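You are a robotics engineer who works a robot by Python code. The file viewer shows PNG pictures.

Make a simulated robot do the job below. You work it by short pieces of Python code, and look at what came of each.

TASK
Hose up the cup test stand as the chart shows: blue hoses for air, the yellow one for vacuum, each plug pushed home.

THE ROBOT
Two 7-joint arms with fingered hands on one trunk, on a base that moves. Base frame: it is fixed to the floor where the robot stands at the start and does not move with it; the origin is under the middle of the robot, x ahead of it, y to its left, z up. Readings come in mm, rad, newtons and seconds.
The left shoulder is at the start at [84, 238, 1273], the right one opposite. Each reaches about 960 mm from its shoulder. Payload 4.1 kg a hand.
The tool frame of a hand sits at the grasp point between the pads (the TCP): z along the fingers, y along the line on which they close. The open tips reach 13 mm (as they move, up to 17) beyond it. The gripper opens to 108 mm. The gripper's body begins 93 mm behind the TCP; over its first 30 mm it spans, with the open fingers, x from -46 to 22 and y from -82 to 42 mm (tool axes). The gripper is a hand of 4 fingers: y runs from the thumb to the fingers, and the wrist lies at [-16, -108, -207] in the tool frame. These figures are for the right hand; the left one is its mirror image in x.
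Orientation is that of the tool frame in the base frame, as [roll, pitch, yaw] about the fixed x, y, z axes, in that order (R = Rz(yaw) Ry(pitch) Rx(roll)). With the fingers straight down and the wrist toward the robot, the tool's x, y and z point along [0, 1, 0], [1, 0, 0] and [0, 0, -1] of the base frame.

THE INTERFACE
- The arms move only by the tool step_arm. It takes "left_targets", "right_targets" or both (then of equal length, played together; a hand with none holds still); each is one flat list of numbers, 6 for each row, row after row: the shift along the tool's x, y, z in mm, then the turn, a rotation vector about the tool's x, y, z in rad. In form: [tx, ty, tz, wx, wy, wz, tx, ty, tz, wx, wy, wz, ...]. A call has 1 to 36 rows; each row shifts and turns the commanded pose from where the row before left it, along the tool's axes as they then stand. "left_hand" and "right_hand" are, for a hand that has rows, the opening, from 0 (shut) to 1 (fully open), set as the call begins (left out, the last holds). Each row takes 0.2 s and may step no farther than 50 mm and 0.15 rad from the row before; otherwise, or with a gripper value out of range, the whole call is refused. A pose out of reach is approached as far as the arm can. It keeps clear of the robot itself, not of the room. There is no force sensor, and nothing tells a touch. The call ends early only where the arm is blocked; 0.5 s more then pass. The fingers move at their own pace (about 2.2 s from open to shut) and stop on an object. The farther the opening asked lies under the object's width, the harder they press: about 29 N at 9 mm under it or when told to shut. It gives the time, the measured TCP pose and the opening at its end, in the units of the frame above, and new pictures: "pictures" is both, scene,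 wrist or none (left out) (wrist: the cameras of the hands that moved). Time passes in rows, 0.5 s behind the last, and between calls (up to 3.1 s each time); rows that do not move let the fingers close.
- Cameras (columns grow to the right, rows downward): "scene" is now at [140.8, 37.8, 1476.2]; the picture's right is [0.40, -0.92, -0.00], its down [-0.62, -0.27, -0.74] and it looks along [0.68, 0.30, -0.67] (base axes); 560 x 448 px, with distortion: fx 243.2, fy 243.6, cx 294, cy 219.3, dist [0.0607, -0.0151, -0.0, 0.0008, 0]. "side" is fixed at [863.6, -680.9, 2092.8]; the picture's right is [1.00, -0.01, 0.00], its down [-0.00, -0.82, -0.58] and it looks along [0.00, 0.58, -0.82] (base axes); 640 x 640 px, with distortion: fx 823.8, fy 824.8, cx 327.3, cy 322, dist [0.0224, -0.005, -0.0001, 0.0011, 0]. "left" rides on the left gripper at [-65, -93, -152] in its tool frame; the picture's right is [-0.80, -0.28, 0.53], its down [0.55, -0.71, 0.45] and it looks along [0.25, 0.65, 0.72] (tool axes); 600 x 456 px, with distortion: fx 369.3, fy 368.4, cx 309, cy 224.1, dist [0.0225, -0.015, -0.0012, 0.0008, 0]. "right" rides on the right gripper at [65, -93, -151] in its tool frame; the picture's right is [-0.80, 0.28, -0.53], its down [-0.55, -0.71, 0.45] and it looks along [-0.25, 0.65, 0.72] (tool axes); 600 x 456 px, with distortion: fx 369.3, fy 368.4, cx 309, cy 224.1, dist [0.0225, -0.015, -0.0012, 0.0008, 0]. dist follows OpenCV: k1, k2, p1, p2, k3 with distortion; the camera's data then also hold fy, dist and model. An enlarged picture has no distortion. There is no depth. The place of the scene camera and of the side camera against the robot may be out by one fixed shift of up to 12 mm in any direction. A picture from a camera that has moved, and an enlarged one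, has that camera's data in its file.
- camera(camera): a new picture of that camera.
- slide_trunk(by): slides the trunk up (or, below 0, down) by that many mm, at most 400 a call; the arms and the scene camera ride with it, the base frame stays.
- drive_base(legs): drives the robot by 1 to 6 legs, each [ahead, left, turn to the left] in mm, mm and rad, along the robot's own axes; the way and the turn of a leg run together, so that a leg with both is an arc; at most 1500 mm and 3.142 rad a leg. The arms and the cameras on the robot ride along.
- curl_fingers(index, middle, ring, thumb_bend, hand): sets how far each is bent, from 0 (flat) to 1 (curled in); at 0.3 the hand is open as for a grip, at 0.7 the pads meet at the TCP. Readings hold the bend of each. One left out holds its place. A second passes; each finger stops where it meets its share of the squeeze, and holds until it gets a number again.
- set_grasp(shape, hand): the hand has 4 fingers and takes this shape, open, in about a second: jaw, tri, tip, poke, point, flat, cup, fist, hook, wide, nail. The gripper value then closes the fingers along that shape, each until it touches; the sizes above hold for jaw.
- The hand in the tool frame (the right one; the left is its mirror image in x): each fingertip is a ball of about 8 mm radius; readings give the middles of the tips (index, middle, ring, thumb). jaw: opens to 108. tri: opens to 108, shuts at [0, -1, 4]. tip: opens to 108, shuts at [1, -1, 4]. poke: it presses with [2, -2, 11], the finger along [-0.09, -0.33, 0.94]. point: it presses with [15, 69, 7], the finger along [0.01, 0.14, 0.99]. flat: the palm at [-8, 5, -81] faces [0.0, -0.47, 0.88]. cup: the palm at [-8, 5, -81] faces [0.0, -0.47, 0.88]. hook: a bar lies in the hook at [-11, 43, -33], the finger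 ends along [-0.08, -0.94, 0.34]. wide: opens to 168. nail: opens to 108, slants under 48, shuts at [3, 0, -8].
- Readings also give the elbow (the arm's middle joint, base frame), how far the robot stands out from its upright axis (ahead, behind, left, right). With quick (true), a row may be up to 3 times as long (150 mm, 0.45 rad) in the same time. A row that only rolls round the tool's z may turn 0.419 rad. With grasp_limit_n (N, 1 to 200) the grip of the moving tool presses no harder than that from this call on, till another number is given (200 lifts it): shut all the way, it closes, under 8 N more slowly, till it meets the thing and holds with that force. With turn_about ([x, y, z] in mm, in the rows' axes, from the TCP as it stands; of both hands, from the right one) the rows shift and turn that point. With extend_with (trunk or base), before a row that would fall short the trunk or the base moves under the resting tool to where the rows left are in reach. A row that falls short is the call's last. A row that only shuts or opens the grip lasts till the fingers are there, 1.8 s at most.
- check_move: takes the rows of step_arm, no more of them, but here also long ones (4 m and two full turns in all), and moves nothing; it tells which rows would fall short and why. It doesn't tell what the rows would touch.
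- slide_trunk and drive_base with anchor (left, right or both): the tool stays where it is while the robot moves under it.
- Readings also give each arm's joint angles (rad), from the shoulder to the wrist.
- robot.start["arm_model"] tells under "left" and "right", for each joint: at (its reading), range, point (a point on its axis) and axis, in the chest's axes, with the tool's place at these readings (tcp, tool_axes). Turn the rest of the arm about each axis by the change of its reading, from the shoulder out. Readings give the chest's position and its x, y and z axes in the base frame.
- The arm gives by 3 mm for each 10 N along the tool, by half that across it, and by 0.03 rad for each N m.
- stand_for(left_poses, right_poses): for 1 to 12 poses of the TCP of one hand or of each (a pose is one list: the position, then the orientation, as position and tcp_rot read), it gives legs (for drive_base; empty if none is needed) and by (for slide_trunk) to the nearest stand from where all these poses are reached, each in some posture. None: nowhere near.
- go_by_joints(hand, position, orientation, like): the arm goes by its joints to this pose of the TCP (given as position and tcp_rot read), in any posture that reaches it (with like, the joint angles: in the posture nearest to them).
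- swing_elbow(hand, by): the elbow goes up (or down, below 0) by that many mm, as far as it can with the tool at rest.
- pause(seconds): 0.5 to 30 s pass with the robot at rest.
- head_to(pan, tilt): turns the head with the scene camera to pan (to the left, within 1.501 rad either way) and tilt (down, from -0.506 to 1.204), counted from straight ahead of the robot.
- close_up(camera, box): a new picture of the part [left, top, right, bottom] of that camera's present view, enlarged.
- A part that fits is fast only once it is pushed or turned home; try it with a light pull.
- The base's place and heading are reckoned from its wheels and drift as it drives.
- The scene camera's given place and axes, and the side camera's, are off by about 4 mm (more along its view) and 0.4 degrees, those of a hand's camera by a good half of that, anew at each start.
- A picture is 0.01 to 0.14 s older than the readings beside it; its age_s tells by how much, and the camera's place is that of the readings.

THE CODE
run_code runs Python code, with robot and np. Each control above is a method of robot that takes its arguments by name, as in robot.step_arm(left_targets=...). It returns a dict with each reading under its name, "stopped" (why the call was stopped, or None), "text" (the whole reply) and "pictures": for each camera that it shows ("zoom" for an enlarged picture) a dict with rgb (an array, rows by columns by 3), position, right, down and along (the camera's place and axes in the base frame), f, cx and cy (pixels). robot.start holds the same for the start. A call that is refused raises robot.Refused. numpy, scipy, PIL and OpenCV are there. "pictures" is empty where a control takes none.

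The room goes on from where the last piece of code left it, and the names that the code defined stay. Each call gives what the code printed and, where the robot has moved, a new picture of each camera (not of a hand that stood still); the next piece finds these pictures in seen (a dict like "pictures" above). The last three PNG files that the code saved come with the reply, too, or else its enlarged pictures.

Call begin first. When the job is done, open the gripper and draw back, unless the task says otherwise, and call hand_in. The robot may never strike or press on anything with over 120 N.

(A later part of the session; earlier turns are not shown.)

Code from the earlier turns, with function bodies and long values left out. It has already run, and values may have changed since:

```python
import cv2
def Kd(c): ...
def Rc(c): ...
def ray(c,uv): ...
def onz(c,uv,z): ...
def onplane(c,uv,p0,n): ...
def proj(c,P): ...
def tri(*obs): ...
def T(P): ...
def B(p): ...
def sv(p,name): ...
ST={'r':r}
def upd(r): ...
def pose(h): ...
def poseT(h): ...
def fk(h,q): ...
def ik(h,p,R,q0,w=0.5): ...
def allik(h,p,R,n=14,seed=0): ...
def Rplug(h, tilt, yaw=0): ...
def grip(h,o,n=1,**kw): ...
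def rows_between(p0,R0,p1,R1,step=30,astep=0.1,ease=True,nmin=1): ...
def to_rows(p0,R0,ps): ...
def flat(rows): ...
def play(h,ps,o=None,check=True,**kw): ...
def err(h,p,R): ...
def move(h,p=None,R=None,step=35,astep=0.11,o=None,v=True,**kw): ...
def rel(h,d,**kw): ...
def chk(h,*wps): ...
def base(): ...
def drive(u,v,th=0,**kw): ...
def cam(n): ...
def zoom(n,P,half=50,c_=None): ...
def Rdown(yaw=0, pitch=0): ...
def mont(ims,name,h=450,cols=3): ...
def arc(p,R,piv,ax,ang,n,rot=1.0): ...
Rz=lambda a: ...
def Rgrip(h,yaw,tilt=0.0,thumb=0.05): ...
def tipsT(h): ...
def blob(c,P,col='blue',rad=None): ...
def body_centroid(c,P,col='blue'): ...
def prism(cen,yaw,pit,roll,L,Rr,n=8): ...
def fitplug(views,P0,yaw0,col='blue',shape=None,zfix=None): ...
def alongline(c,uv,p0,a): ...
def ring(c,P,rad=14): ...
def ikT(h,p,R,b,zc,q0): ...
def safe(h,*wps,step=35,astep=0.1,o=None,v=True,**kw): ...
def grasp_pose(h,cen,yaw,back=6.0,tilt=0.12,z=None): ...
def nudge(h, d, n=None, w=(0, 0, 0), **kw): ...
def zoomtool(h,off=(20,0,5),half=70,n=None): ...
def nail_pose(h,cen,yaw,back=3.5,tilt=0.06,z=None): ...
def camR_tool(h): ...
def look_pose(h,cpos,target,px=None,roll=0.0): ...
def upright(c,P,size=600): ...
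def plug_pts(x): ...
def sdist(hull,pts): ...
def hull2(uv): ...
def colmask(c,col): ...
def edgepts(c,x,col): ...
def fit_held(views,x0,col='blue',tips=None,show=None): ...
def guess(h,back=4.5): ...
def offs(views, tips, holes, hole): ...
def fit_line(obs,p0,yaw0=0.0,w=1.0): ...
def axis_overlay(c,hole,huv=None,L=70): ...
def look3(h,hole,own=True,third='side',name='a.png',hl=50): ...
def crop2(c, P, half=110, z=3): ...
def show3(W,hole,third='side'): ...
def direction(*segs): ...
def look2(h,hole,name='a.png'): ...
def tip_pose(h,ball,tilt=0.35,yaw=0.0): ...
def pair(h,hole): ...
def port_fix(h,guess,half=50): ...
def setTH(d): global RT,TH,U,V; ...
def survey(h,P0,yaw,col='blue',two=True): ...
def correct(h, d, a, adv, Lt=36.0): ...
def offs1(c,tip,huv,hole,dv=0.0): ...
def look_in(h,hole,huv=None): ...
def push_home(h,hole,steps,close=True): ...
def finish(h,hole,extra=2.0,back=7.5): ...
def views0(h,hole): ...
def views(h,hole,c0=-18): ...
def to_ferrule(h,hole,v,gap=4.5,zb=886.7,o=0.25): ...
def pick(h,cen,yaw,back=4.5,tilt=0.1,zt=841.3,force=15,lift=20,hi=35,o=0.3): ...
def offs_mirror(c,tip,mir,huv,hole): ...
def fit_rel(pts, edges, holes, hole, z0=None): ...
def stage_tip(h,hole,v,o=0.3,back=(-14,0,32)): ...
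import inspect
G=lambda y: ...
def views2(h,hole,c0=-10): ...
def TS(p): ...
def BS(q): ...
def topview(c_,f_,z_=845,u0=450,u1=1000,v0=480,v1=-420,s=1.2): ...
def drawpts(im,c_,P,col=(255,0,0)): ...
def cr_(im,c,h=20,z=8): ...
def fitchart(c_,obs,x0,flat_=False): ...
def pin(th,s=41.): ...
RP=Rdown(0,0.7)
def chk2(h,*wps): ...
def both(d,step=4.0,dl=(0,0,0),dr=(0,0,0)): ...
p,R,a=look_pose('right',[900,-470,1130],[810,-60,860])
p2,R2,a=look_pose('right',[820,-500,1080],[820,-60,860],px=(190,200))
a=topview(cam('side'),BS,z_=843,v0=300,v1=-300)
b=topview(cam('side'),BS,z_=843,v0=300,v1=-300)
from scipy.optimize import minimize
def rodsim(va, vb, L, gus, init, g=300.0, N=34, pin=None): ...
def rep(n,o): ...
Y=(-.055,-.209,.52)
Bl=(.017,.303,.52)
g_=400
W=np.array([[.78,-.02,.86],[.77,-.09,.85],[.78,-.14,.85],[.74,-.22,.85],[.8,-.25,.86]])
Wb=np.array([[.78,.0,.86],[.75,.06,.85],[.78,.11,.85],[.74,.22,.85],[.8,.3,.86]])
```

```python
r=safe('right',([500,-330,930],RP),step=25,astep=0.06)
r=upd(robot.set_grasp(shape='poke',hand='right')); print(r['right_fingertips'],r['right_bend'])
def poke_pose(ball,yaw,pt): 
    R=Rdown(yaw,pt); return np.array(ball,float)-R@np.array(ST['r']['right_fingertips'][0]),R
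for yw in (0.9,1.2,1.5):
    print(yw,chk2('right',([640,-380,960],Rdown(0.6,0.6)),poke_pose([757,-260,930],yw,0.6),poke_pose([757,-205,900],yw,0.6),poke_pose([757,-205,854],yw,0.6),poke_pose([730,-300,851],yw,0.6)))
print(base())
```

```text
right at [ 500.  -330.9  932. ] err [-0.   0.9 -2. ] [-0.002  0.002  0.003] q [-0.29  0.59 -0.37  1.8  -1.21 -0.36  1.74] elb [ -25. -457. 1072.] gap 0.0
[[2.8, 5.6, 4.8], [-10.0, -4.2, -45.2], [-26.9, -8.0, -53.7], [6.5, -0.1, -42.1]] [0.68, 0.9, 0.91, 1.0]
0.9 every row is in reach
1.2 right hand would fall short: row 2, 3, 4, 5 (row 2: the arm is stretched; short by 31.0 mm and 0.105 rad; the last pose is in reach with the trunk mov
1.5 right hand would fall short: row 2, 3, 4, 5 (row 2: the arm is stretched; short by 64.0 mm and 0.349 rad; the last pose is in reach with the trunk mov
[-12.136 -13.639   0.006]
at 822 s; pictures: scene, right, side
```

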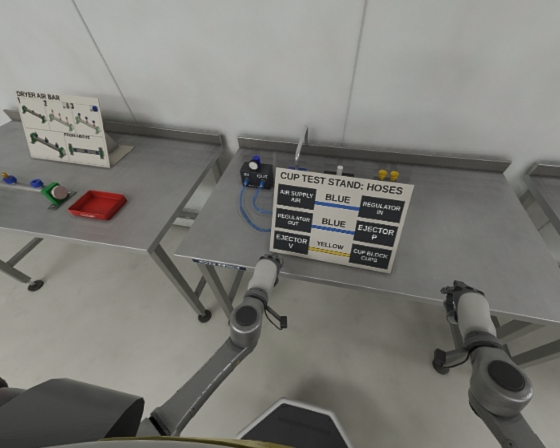

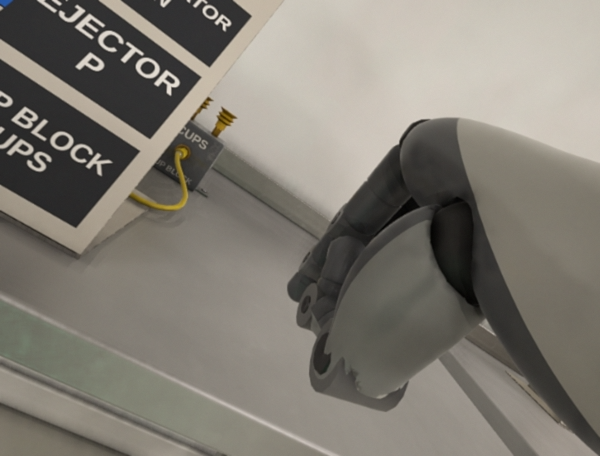

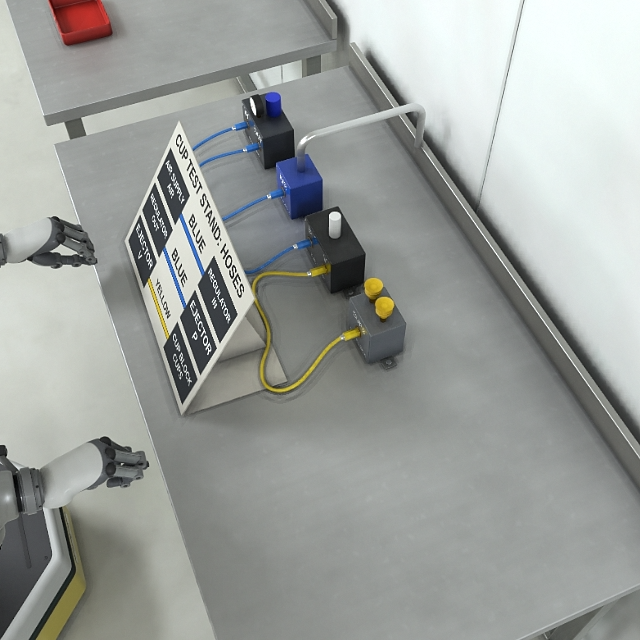

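```python
r=safe('left',([500,300,930],RP),([570,370,1010],Rdown(-0.5,0.6)),step=25,astep=0.06)
r=safe('right',([520,-370,960],Rdown(0.3,0.6)),step=25,astep=0.06)
r=drive(140,-14,0.006)
for yw in (1.2,1.4):
    print(yw,chk2('right',([700,-370,950],Rdown(0.9,0.6)),poke_pose([757,-290,930],yw,0.6),poke_pose([757,-205,900],yw,0.6),poke_pose([757,-205,854],yw,0.6),poke_pose([730,-300,851],yw,0.6)))
r=safe('right',([700,-370,950],Rdown(0.9,0.6)),poke_pose([757,-290,915],1.3,0.6),step=20,astep=0.06)
cr=cam('right'); im=cr['rgb'].copy()
drawpts(im,cr,[[920,-209,888],[920,-55,888],[773,-227,844],[581,-225,844],[762,-145,844]]); drawpts(im,cr,[[757,-205,844]],(0,255,0))
sv(cv2.resize(im,None,fx=2,fy=2,interpolation=cv2.INTER_CUBIC),'a.png')
```

```text
left at [ 568.6  371.7 1007.7] err [ 1.4 -1.7  2.3] [ 0.004 -0.003 -0.001] q [-0.04  0.99 -0.34  1.61 -0.79  0.28  1.65] elb [  68.  539. 1168.] gap 0.0
right at [ 521.1 -370.1  959.9] err [-1.1  0.1  0.1] [-0.001 -0.005 -0.007] q [-0.21  0.88 -0.35  1.75 -0.99 -0.02  1.75] elb [  15. -543. 1140.] gap 0.0
base [131.003 -18.333   0.009] out [623.0, 289.0, 631.0, 608.0]
1.2 every row is in reach
1.4 every row is in reach
right at [ 760.2 -290.9  918.9] err [-0.1 -1.1 -1. ] [ 0.002  0.001 -0.001] q [ 0.46  0.69 -0.54  0.81 -0.84  1.23  1.2 ] elb [ 399. -467. 1135.] gap 0.0
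at 836 s; pictures: scene, right, left, side, a.png
```

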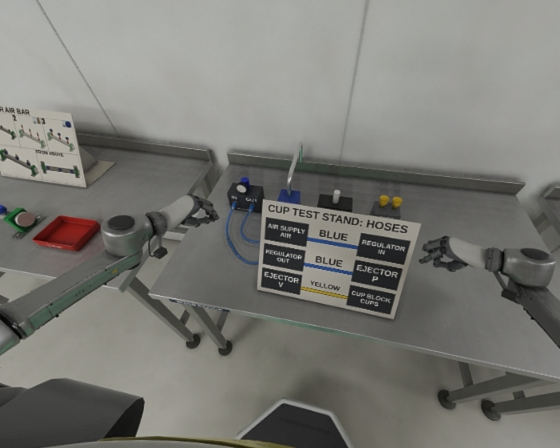

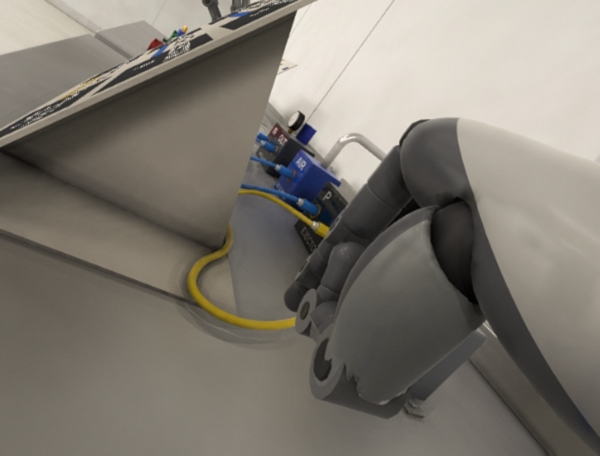

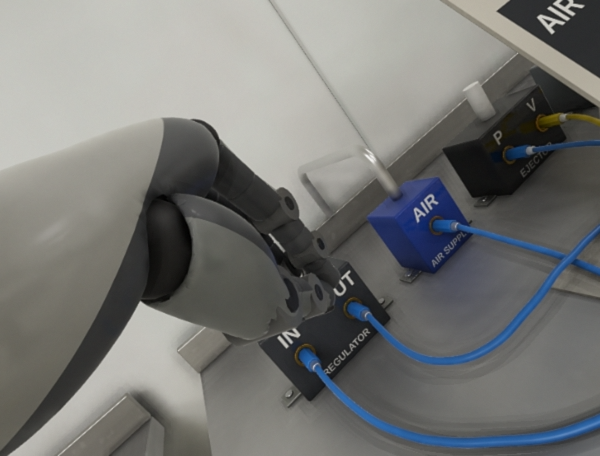

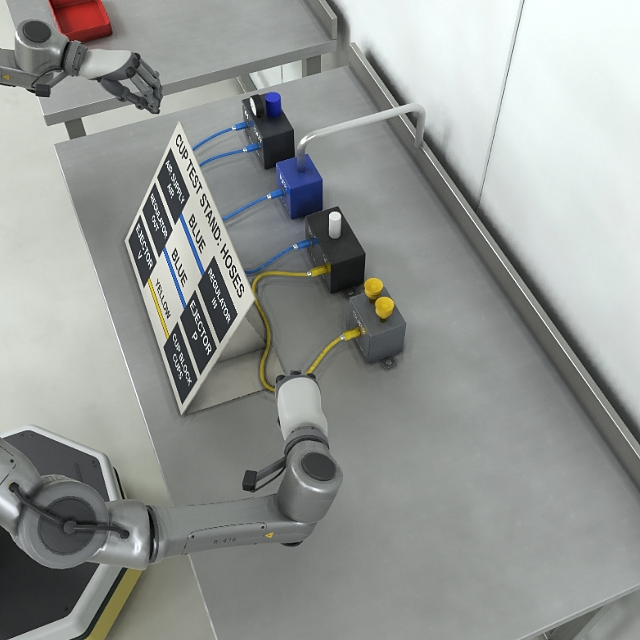

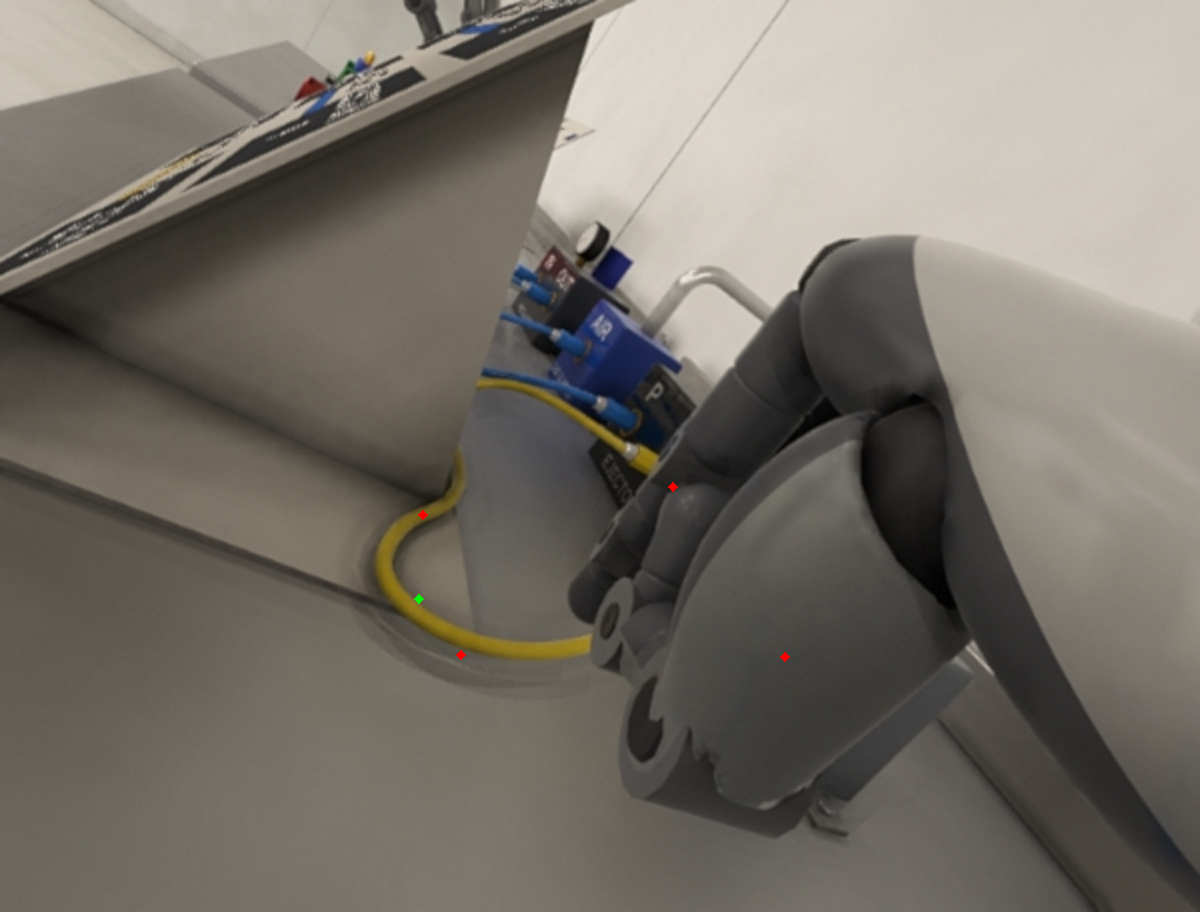

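```python
gt=T(onz(cr,(223,247),844)); fc=T(onz(cr,(236,318),844)); print(gt,fc)
for px in [(191,285),(200,305),(225,320),(260,326),(205,260)]: print(T(onz(cr,px,848)).round(0))
cl=cam('left'); print('ports from left cam',T(onz(cl,(305,354),888)),T(onz(cl,(437,225),888)),T(onz(cl,(543,123),888)))
off=(gt-[762,-145,844])*[1,1,0]; print(off)
tgt=np.array([758,-207,0])+off
r=safe('right',poke_pose(tgt+[0,-30,895],1.3,0.6),poke_pose(tgt+[0,0,880],1.3,0.6),poke_pose(tgt+[0,0,860],1.3,0.6),step=10,astep=0.06)
print(tipsT('right'))
sv(cv2.resize(cam('right')['rgb'],None,fx=2,fy=2,interpolation=cv2.INTER_CUBIC),'a.png')
```

```text
[ 777.351 -115.081  844.   ] [ 779.296 -215.237  844.   ]
[ 740. -203.  848.]
[ 747. -221.  848.]
[ 766. -228.  848.]
[ 797. -220.  848.]
[ 753. -161.  848.]
ports from left cam [913.775 395.377 888.   ] [917.21  179.188 888.   ] [918.531 -34.518 888.   ]
[15.351 29.919  0.   ]
right at [ 775.9 -178.   863.1] err [ 0.5 -1.1 -0.2] [0.002 0.003 0.002] q [ 0.51  0.49 -0.61  0.7  -0.87  1.1   1.13] elb [ 426. -394. 1104.] gap 0.0
[[ 772.826 -176.018  860.217]
 [ 776.682 -211.126  903.511]
 [ 791.297 -223.79   908.219]
 [ 762.485 -203.663  897.647]]
at 841 s; pictures: scene, right, side, a.png
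```

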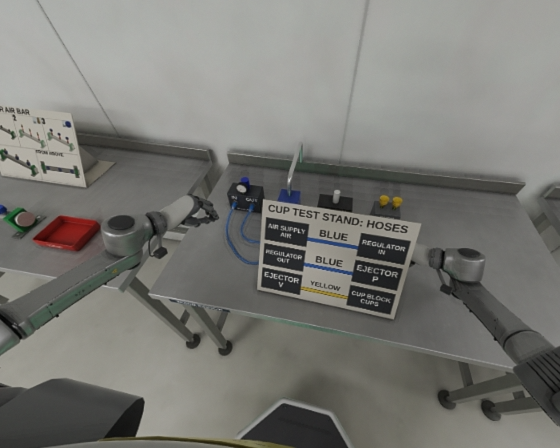

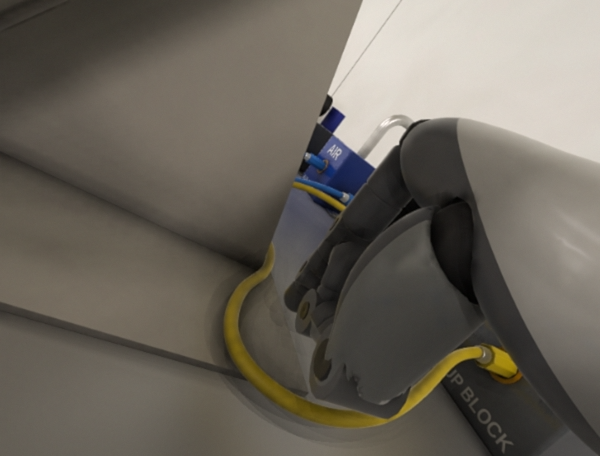

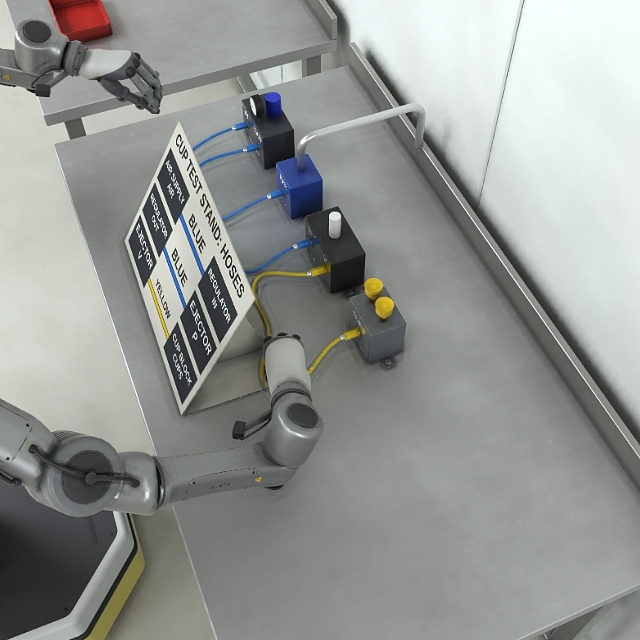

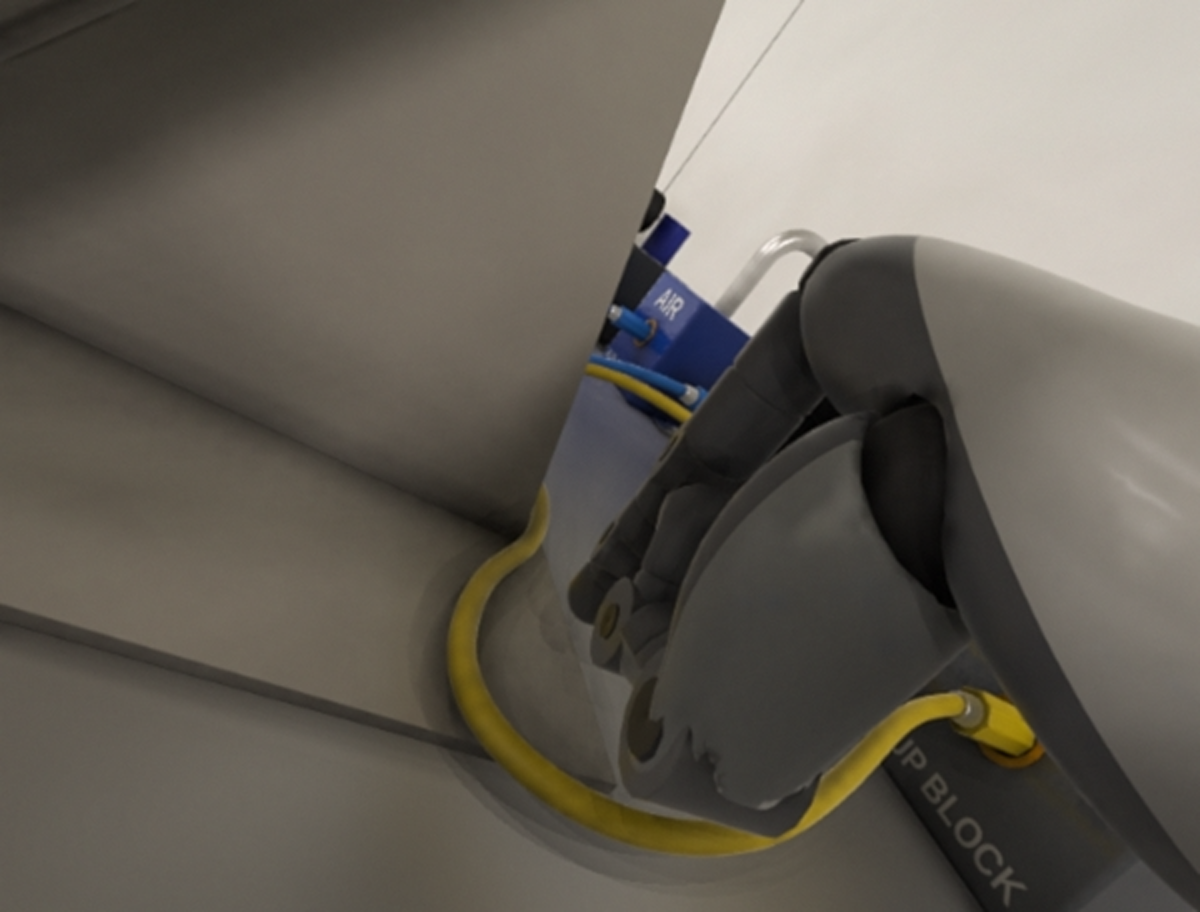

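```python
cr2=cam('right')
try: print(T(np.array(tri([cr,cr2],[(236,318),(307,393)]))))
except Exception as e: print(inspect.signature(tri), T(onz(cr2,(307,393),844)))
r=safe('right',poke_pose([757,-188,854.5],1.3,0.6),step=5,astep=0.06)
i0=cam('right')['rgb']
r=safe('right',poke_pose([745,-222,854],1.3,0.6),poke_pose([738,-245,851.5],1.3,0.6),step=4,astep=0.06)
print(tipsT('right')[0])
sv(np.hstack([i0,cam('right')['rgb']]),'a.png')
zc=robot.close_up(camera='side',box=[160,220,400,460])['pictures']['zoom']; sv(zc['rgb'],'b.png')
```

```text
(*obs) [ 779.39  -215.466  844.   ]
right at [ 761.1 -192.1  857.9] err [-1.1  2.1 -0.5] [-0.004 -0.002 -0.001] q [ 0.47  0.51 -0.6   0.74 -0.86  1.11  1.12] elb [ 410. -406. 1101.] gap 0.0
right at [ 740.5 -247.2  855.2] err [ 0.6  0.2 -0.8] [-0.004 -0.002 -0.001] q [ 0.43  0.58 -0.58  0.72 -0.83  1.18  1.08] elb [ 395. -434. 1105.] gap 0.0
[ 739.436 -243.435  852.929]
at 847 s; pictures: scene, right, side, a.png, b.png
```

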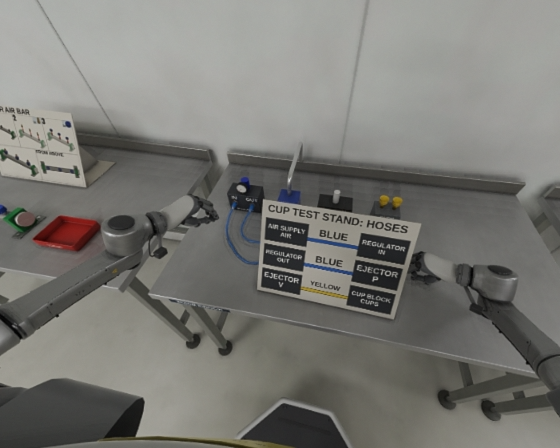

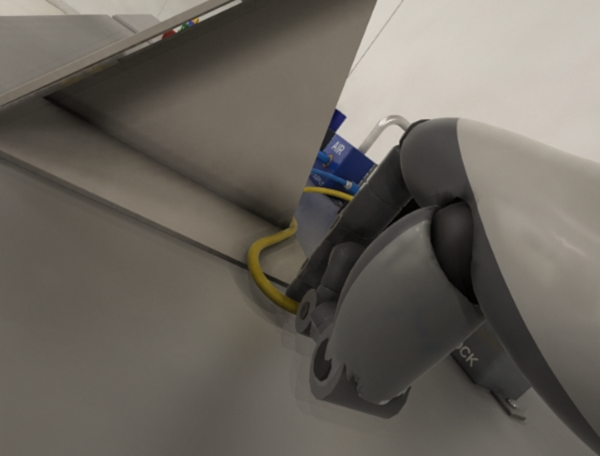

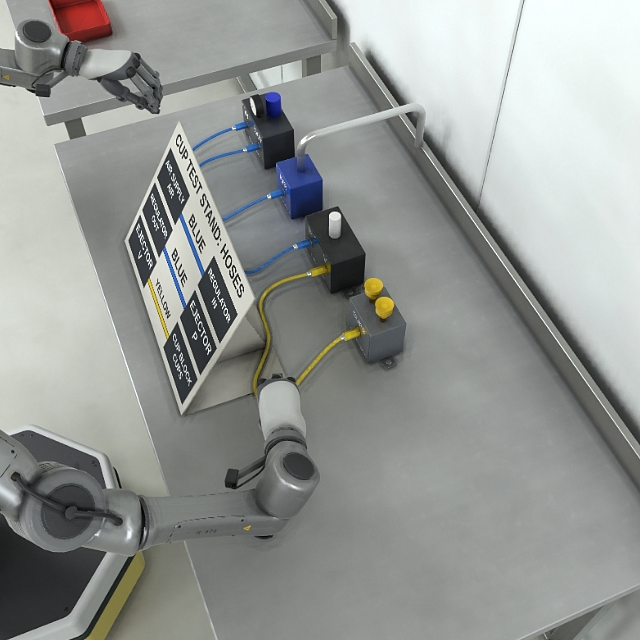

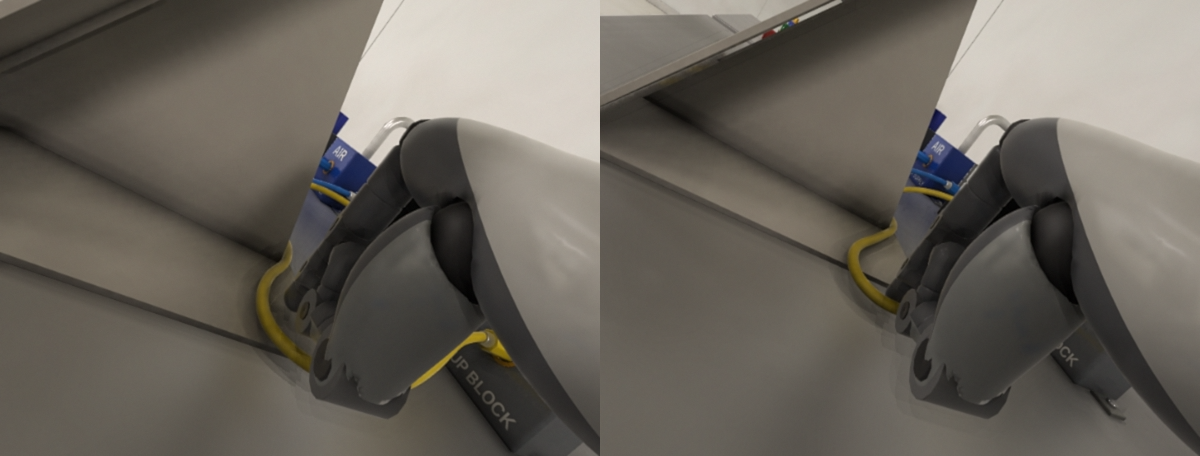

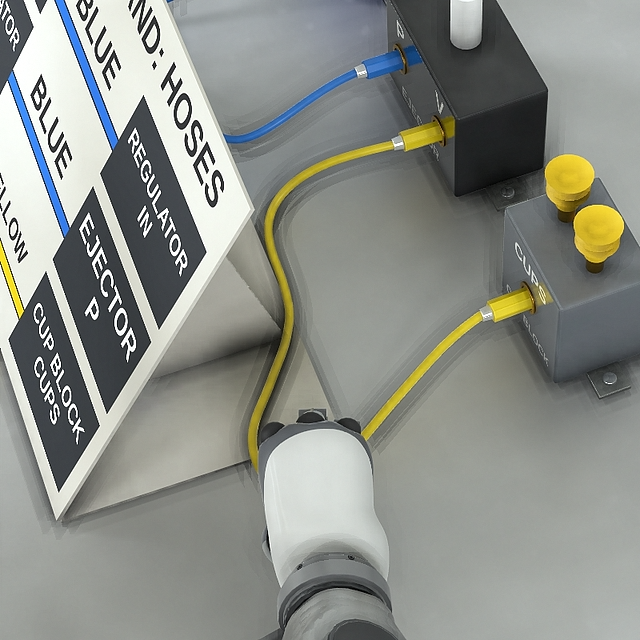

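```python
r=safe('right',poke_pose([748,-268,850.5],1.3,0.6),poke_pose([764,-292,850.5],1.3,0.6),step=4,astep=0.06)
print(tipsT('right')[0])
zc=robot.close_up(camera='side',box=[160,220,400,460])['pictures']['zoom']; sv(zc['rgb'],'b.png')
sv(zoomtool('right',off=(5,0,0),half=130)['rgb'],'a.png')
```

```text
right at [ 767.1 -292.6  854.2] err [-2.1 -3.2 -1.4] [ 0.001  0.001 -0.001] q [ 0.57  0.55 -0.61  0.38 -0.77  1.36  0.95] elb [ 443. -413. 1127.] gap 0.0
[ 763.769 -295.381  850.329]
at 852 s; pictures: scene, right, side, b.png, a.png
```

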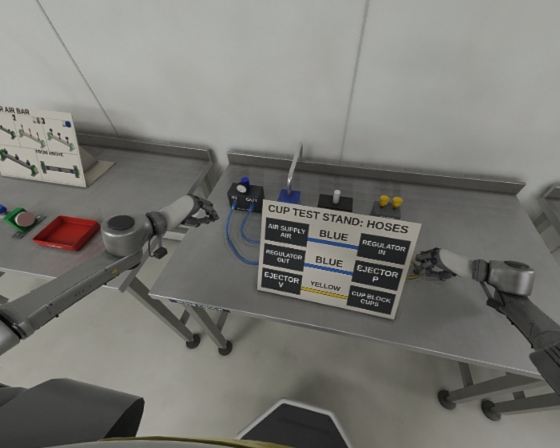

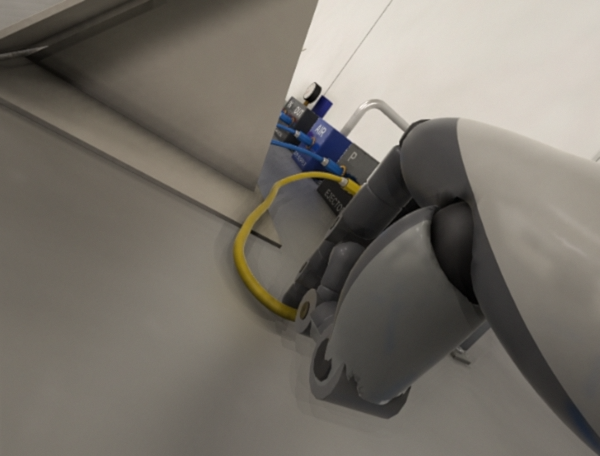

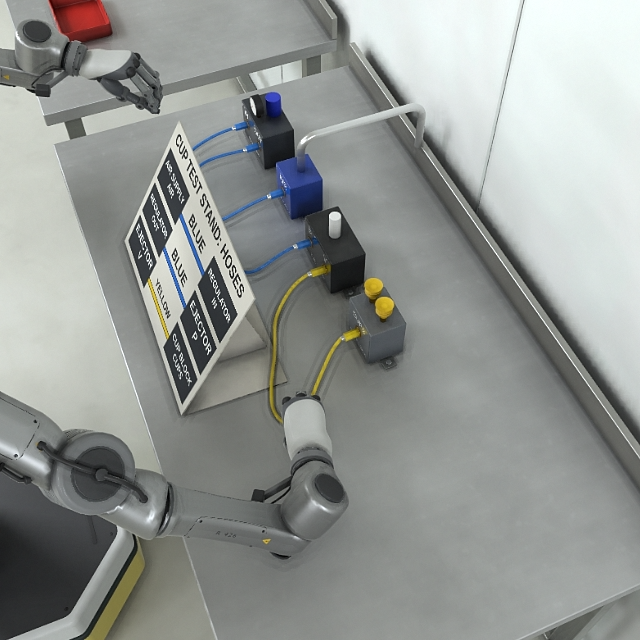

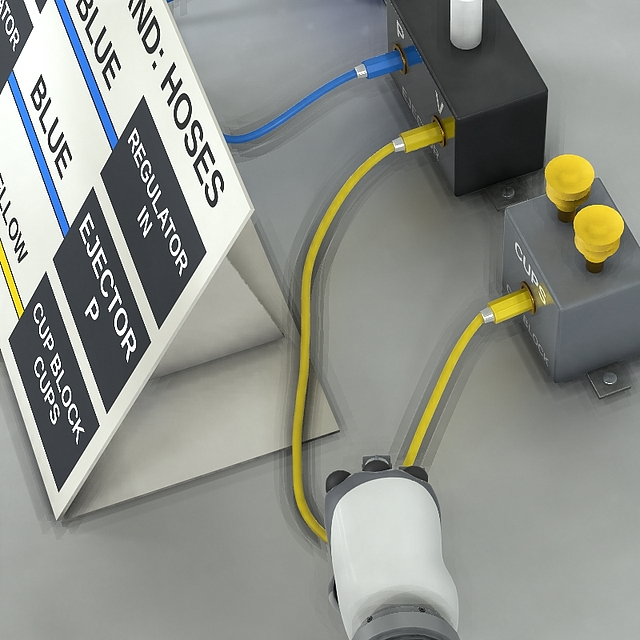

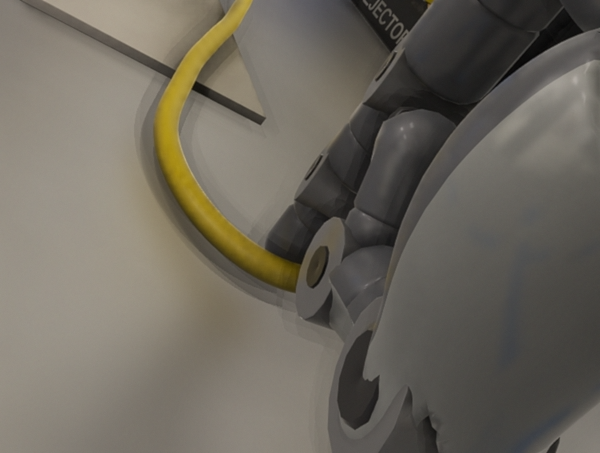

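```python
r=safe('right',poke_pose([760,-262,851.5],1.3,0.6),poke_pose([762,-245,858],1.3,0.6),step=4,astep=0.06)
r=safe('right',poke_pose([760,-245,910],1.3,0.6),step=10,astep=0.06)
zc=robot.close_up(camera='side',box=[160,220,400,460])['pictures']['zoom']; sv(zc['rgb'],'b.png')
for yw,pt in ((1.3,0.9),(1.2,0.8),(1.45,0.9)):
    print(chk2('right',poke_pose([722,-230,900],yw,pt),poke_pose([718,-135,890],yw,pt),poke_pose([718,-95,890],yw,pt)))
    p,R=poke_pose([718,-95,890],yw,pt); print('cam',(p+R@[65,-93,-151]).round(0),'wrist',(p+R@[-16,-108,-207]).round(0),[(p+R@np.array(c)).round(0) for c in ([25,44,-50],[22,42,-110],[22,-82,-100],[-51,44,-50],[0,-59,-70])])
```

```text
right at [ 762.7 -243.5  860.3] err [2.6 1.3 1.6] [ 0.005 -0.002 -0.   ] q [ 0.5   0.56 -0.6   0.64 -0.82  1.2   1.07] elb [ 417. -421. 1111.] gap 0.0
right at [ 763.5 -247.5  912.1] err [-1.2  0.5  0.6] [-0.003  0.006  0.004] q [ 0.45  0.64 -0.54  0.86 -0.88  1.16  1.23] elb [ 401. -453. 1123.] gap 0.0
every row is in reach
cam [ 610. -250.  913.] wrist [ 674. -323.  936.] [array([ 693., -102.,  958.]), array([ 683., -150.,  993.]), array([ 664., -216.,  890.]), array([ 766., -123.,  958.]), array([ 696., -186.,  889.])]
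every row is in reach
cam [ 597. -236.  931.] wrist [ 654. -312.  959.] [array([695., -94., 959.]), array([ 681., -136.,  999.]), array([ 653., -210.,  903.]), array([ 766., -121.,  959.]), array([ 687., -183.,  899.])]
every row is in reach
cam [ 635. -264.  913.] wrist [ 709. -327.  936.] [array([ 694., -106.,  958.]), array([ 691., -154.,  993.]), array([ 683., -223.,  890.]), array([ 770., -115.,  958.]), array([ 709., -188.,  889.])]
at 858 s; pictures: scene, right, side, b.png
```

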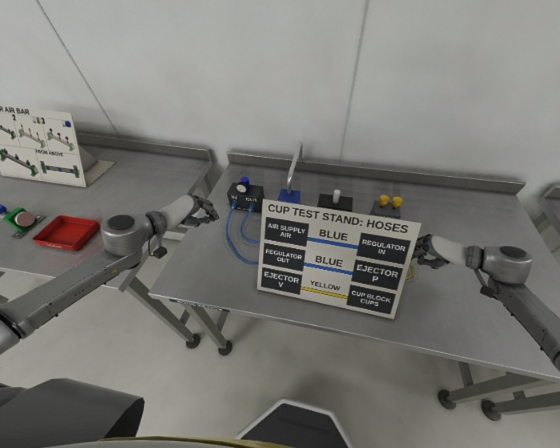

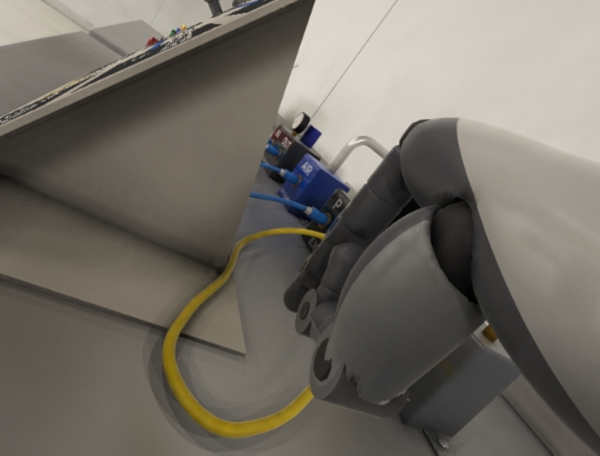

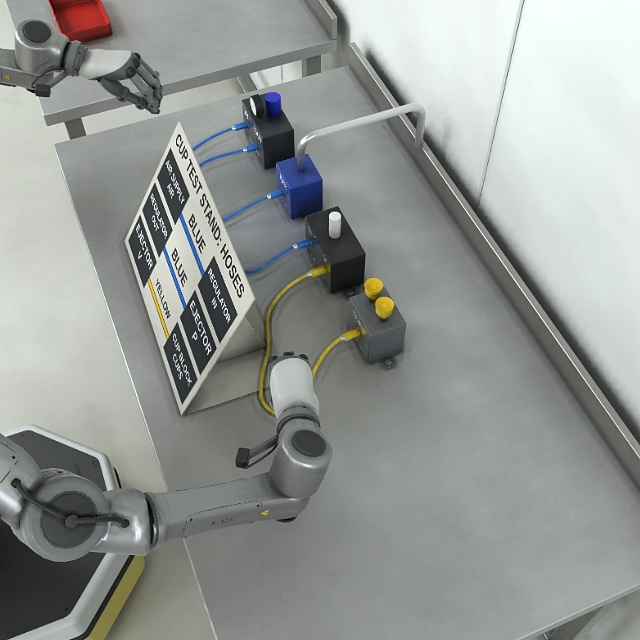

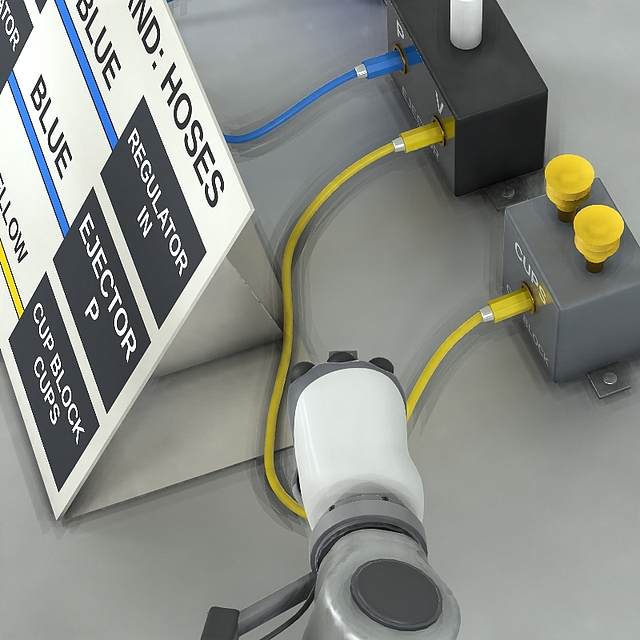

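```python
cr=cam('right'); g1=T(onz(cr,(0,178),844)); g2=T(onz(cr,(220,270),844)); print(g1,g2,T(onz(cr,(245,352),844)))
vg=-123.
yw,pt=1.45,0.82
r=safe('right',poke_pose([730,-225,905],yw,pt),poke_pose([722,vg-22,892],yw,pt),step=14,astep=0.05)
i0=cam('right')['rgb']
r=safe('right',poke_pose([722,vg-8+30,892],yw,pt),step=3.5)
i1=cam('right')['rgb']
r=safe('right',poke_pose([724,vg-20,892],yw,pt),poke_pose([740,-260,925],yw,0.7),step=14,astep=0.05)
sv(np.hstack([i0,i1]),'a.png')
sv(topview(cam('side'),BS,z_=843),'b.png')
```

```text
[ 615.75  -134.871  844.   ] [ 768.137 -130.335  844.   ] [ 778.87  -215.408  844.   ]
right at [ 723.7 -146.6  893.7] err [ 0.9 -0.6  0.6] [ 0.006 -0.007 -0.001] q [ 0.44  0.46 -0.57  0.78 -0.8   1.28  1.07] elb [ 403. -395. 1085.] gap 0.0
right at [ 723.1 -104.8  895.4] err [ 1.5  1.5 -1.1] [-0.004 -0.001 -0.001] q [ 0.44  0.42 -0.58  0.82 -0.82  1.22  1.08] elb [ 400. -378. 1082.] gap 0.0
right at [ 744.7 -264.3  927.7] err [-3.1  0.8 -0.7] [-0.001  0.006  0.002] q [ 0.5   0.65 -0.58  0.73 -0.78  1.4   1.1 ] elb [ 416. -451. 1129.] gap 0.0
at 869 s; pictures: scene, right, side, a.png, b.png
```

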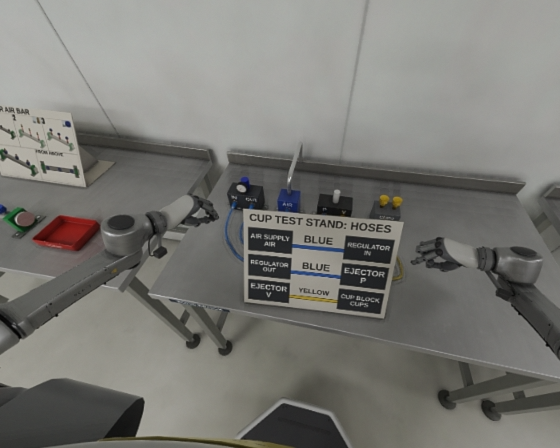

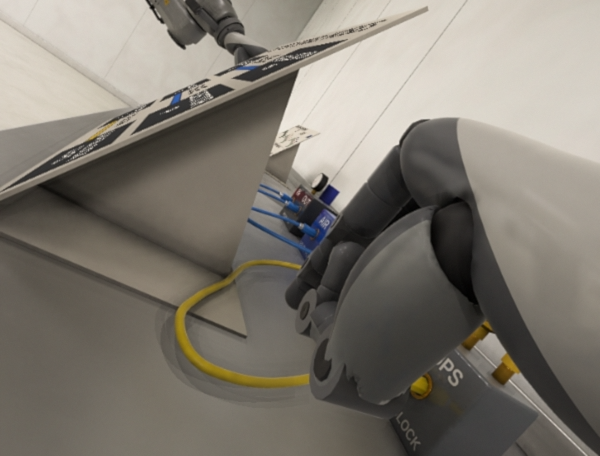

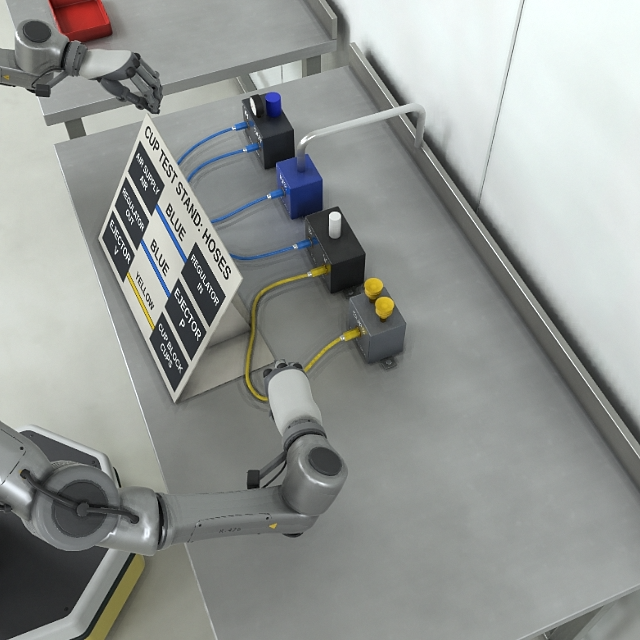

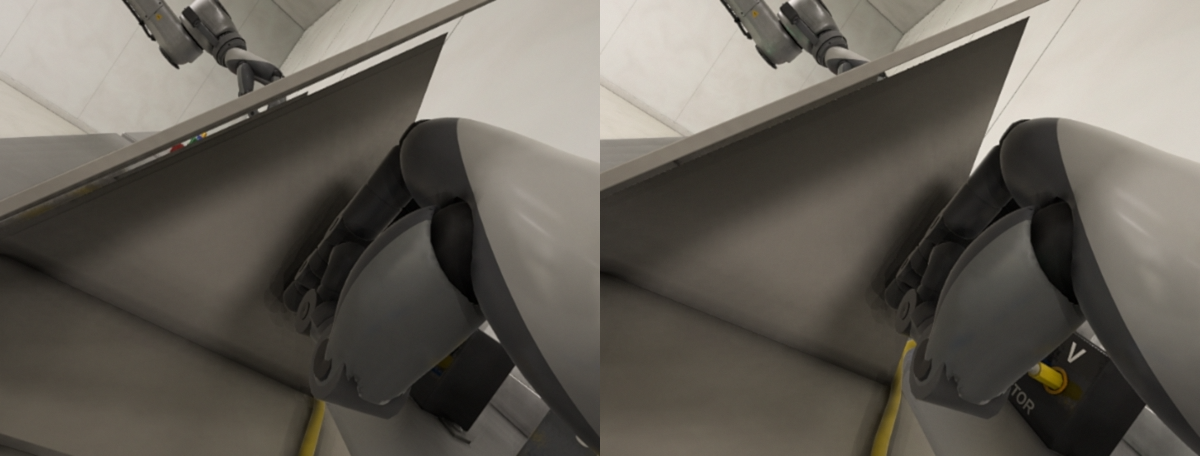

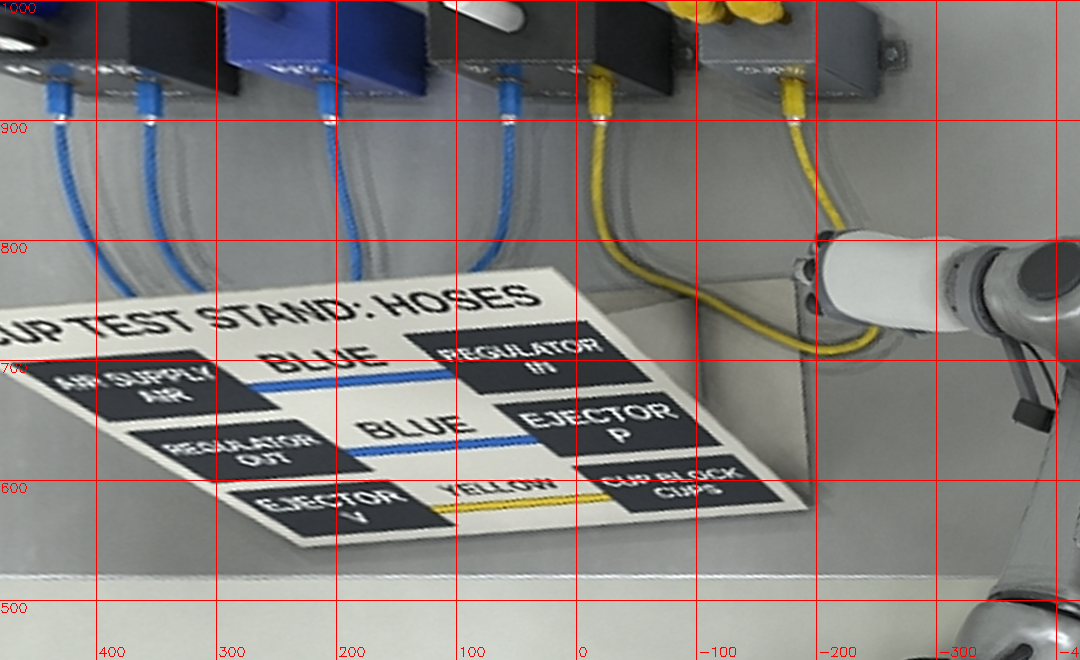

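```python
r=safe('right',([730,-340,960],Rdown(1.2,0.65)),([660,-380,970],Rdown(0.4,0.65)),step=22,astep=0.07)
r=upd(robot.set_grasp(shape='jaw',hand='right')); r=grip('right',0.0,grasp_limit_n=12); r=grip('right',0.0)
r=safe('left',([660,390,990],Rdown(-0.3,0.65)),step=22,astep=0.07)
r=drive(30,5,0.009)
r=safe('right',([500,-300,920],RP),([500,-125,885],RP),step=22,astep=0.06)
r=safe('left',([480,330,925],RP),([480,190,885],RP),step=22,astep=0.06)
cl=cam('left'); cr=cam('right')
sv(cv2.resize(np.hstack([cl['rgb'],cr['rgb']]),None,fx=1.5,fy=1.5,interpolation=cv2.INTER_CUBIC),'a.png')
```

```text
right at [ 657.3 -380.6  969.8] err [2.7 0.6 0.2] [-0.006 -0.005 -0.004] q [-0.27  0.78 -0.18  1.73 -0.92  0.22  1.58] elb [ 144. -518. 1120.] gap 0.0
left at [659.2 390.  989.8] err [0.8 0.  0.2] [-0.002  0.003  0.002] q [-0.28  0.85 -0.18  1.76 -0.83  0.12  1.56] elb [ 132.  506. 1133.] gap 0.0
base [30.627  9.499  0.01 ] out [558.0, 289.0, 599.0, 579.0]
right at [ 497.1 -124.7  884. ] err [ 2.9 -0.3  1. ] [0.    0.001 0.002] q [-0.35  0.22 -0.54  1.72 -1.57 -0.47  1.71] elb [  -8. -294. 1028.] gap 0.0
left at [480.1 190.7 883.7] err [-0.1 -0.7  1.3] [-0.003 -0.002  0.001] q [-0.42  0.24 -0.42  1.75 -1.66 -0.32  1.8 ] elb [ -44.  317. 1036.] gap 0.0
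at 892 s; pictures: scene, right, left, side, a.png
```

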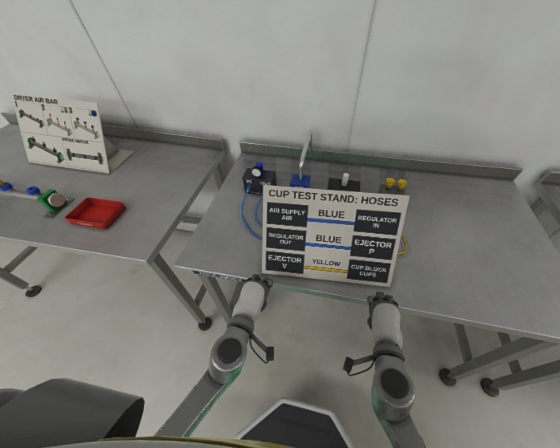

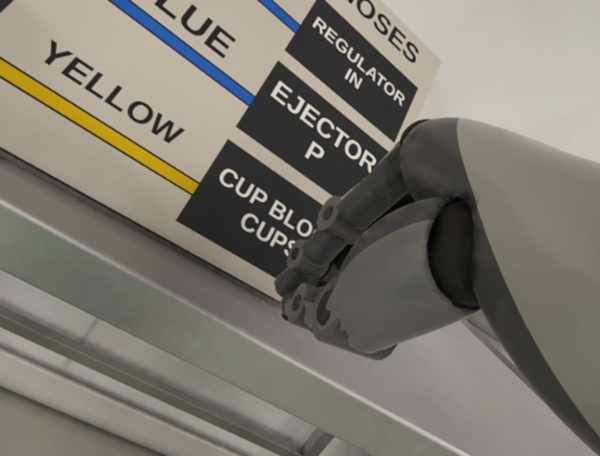

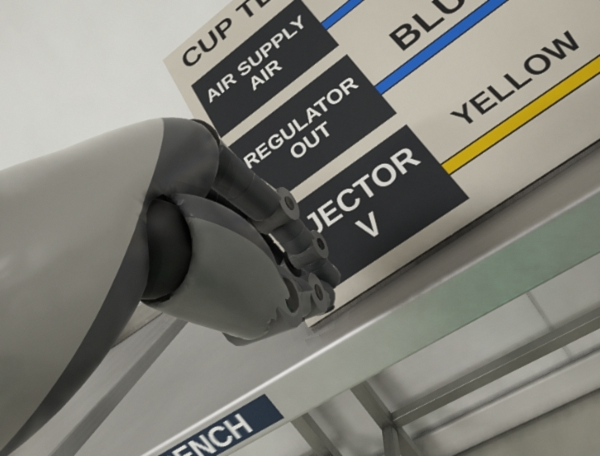

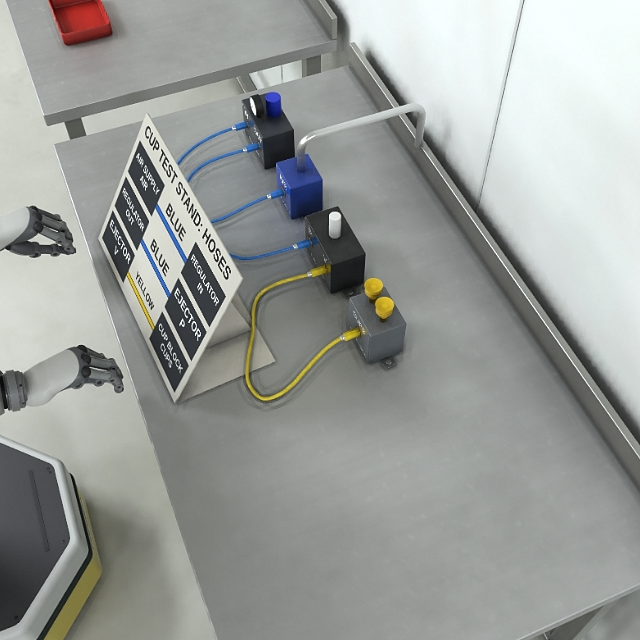

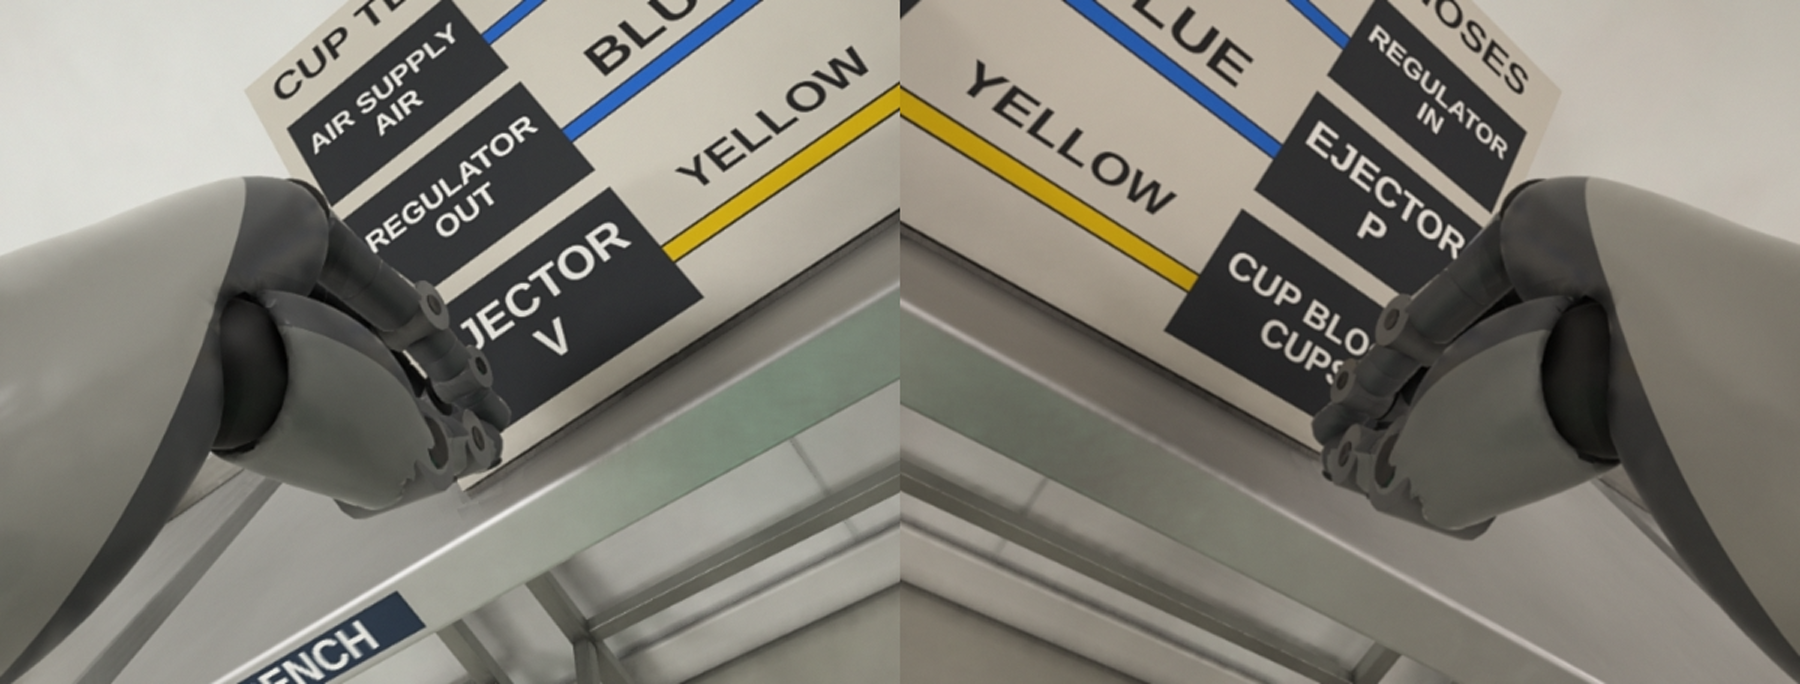

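```python
print(ST['r']['right_fingertips'],ST['r']['left_fingertips'])
r=grip('right',0.3); r=grip('right',0.0); r=grip('right',0.0)
print(ST['r']['right_fingertips'])
pl,_=poseT('left'); pr,_=poseT('right')
both([0,0,0],step=8,dl=np.array([532,182,874])-pl,dr=np.array([532,-122,874])-pr)
both([40,0,0],step=3)
both([38,0,0],step=3.5)
sv(topview(cam('side'),BS,z_=843),'b.png')
```

```text
[[8.8, 3.9, 4.4], [-10.3, 1.7, 4.3], [-27.4, 4.2, 0.6], [2.1, -4.4, 2.1]] [[-9.4, 7.0, 3.9], [9.5, 1.9, 3.3], [25.9, 3.9, 1.8], [-1.4, -1.1, 2.7]]
[[9.0, 3.2, 5.1], [-8.3, 2.7, 3.4], [-27.0, 4.6, 1.0], [2.7, -4.9, 1.7]]
[532.5 180.9 873.8] [ 533.4 -120.8  874.2] None
[572.6 181.2 876.1] [ 571.1 -121.6  874.7] None
[609.2 183.1 875.2] [ 609.3 -119.8  875.8] None
at 904 s; pictures: scene, right, left, side, b.png
```

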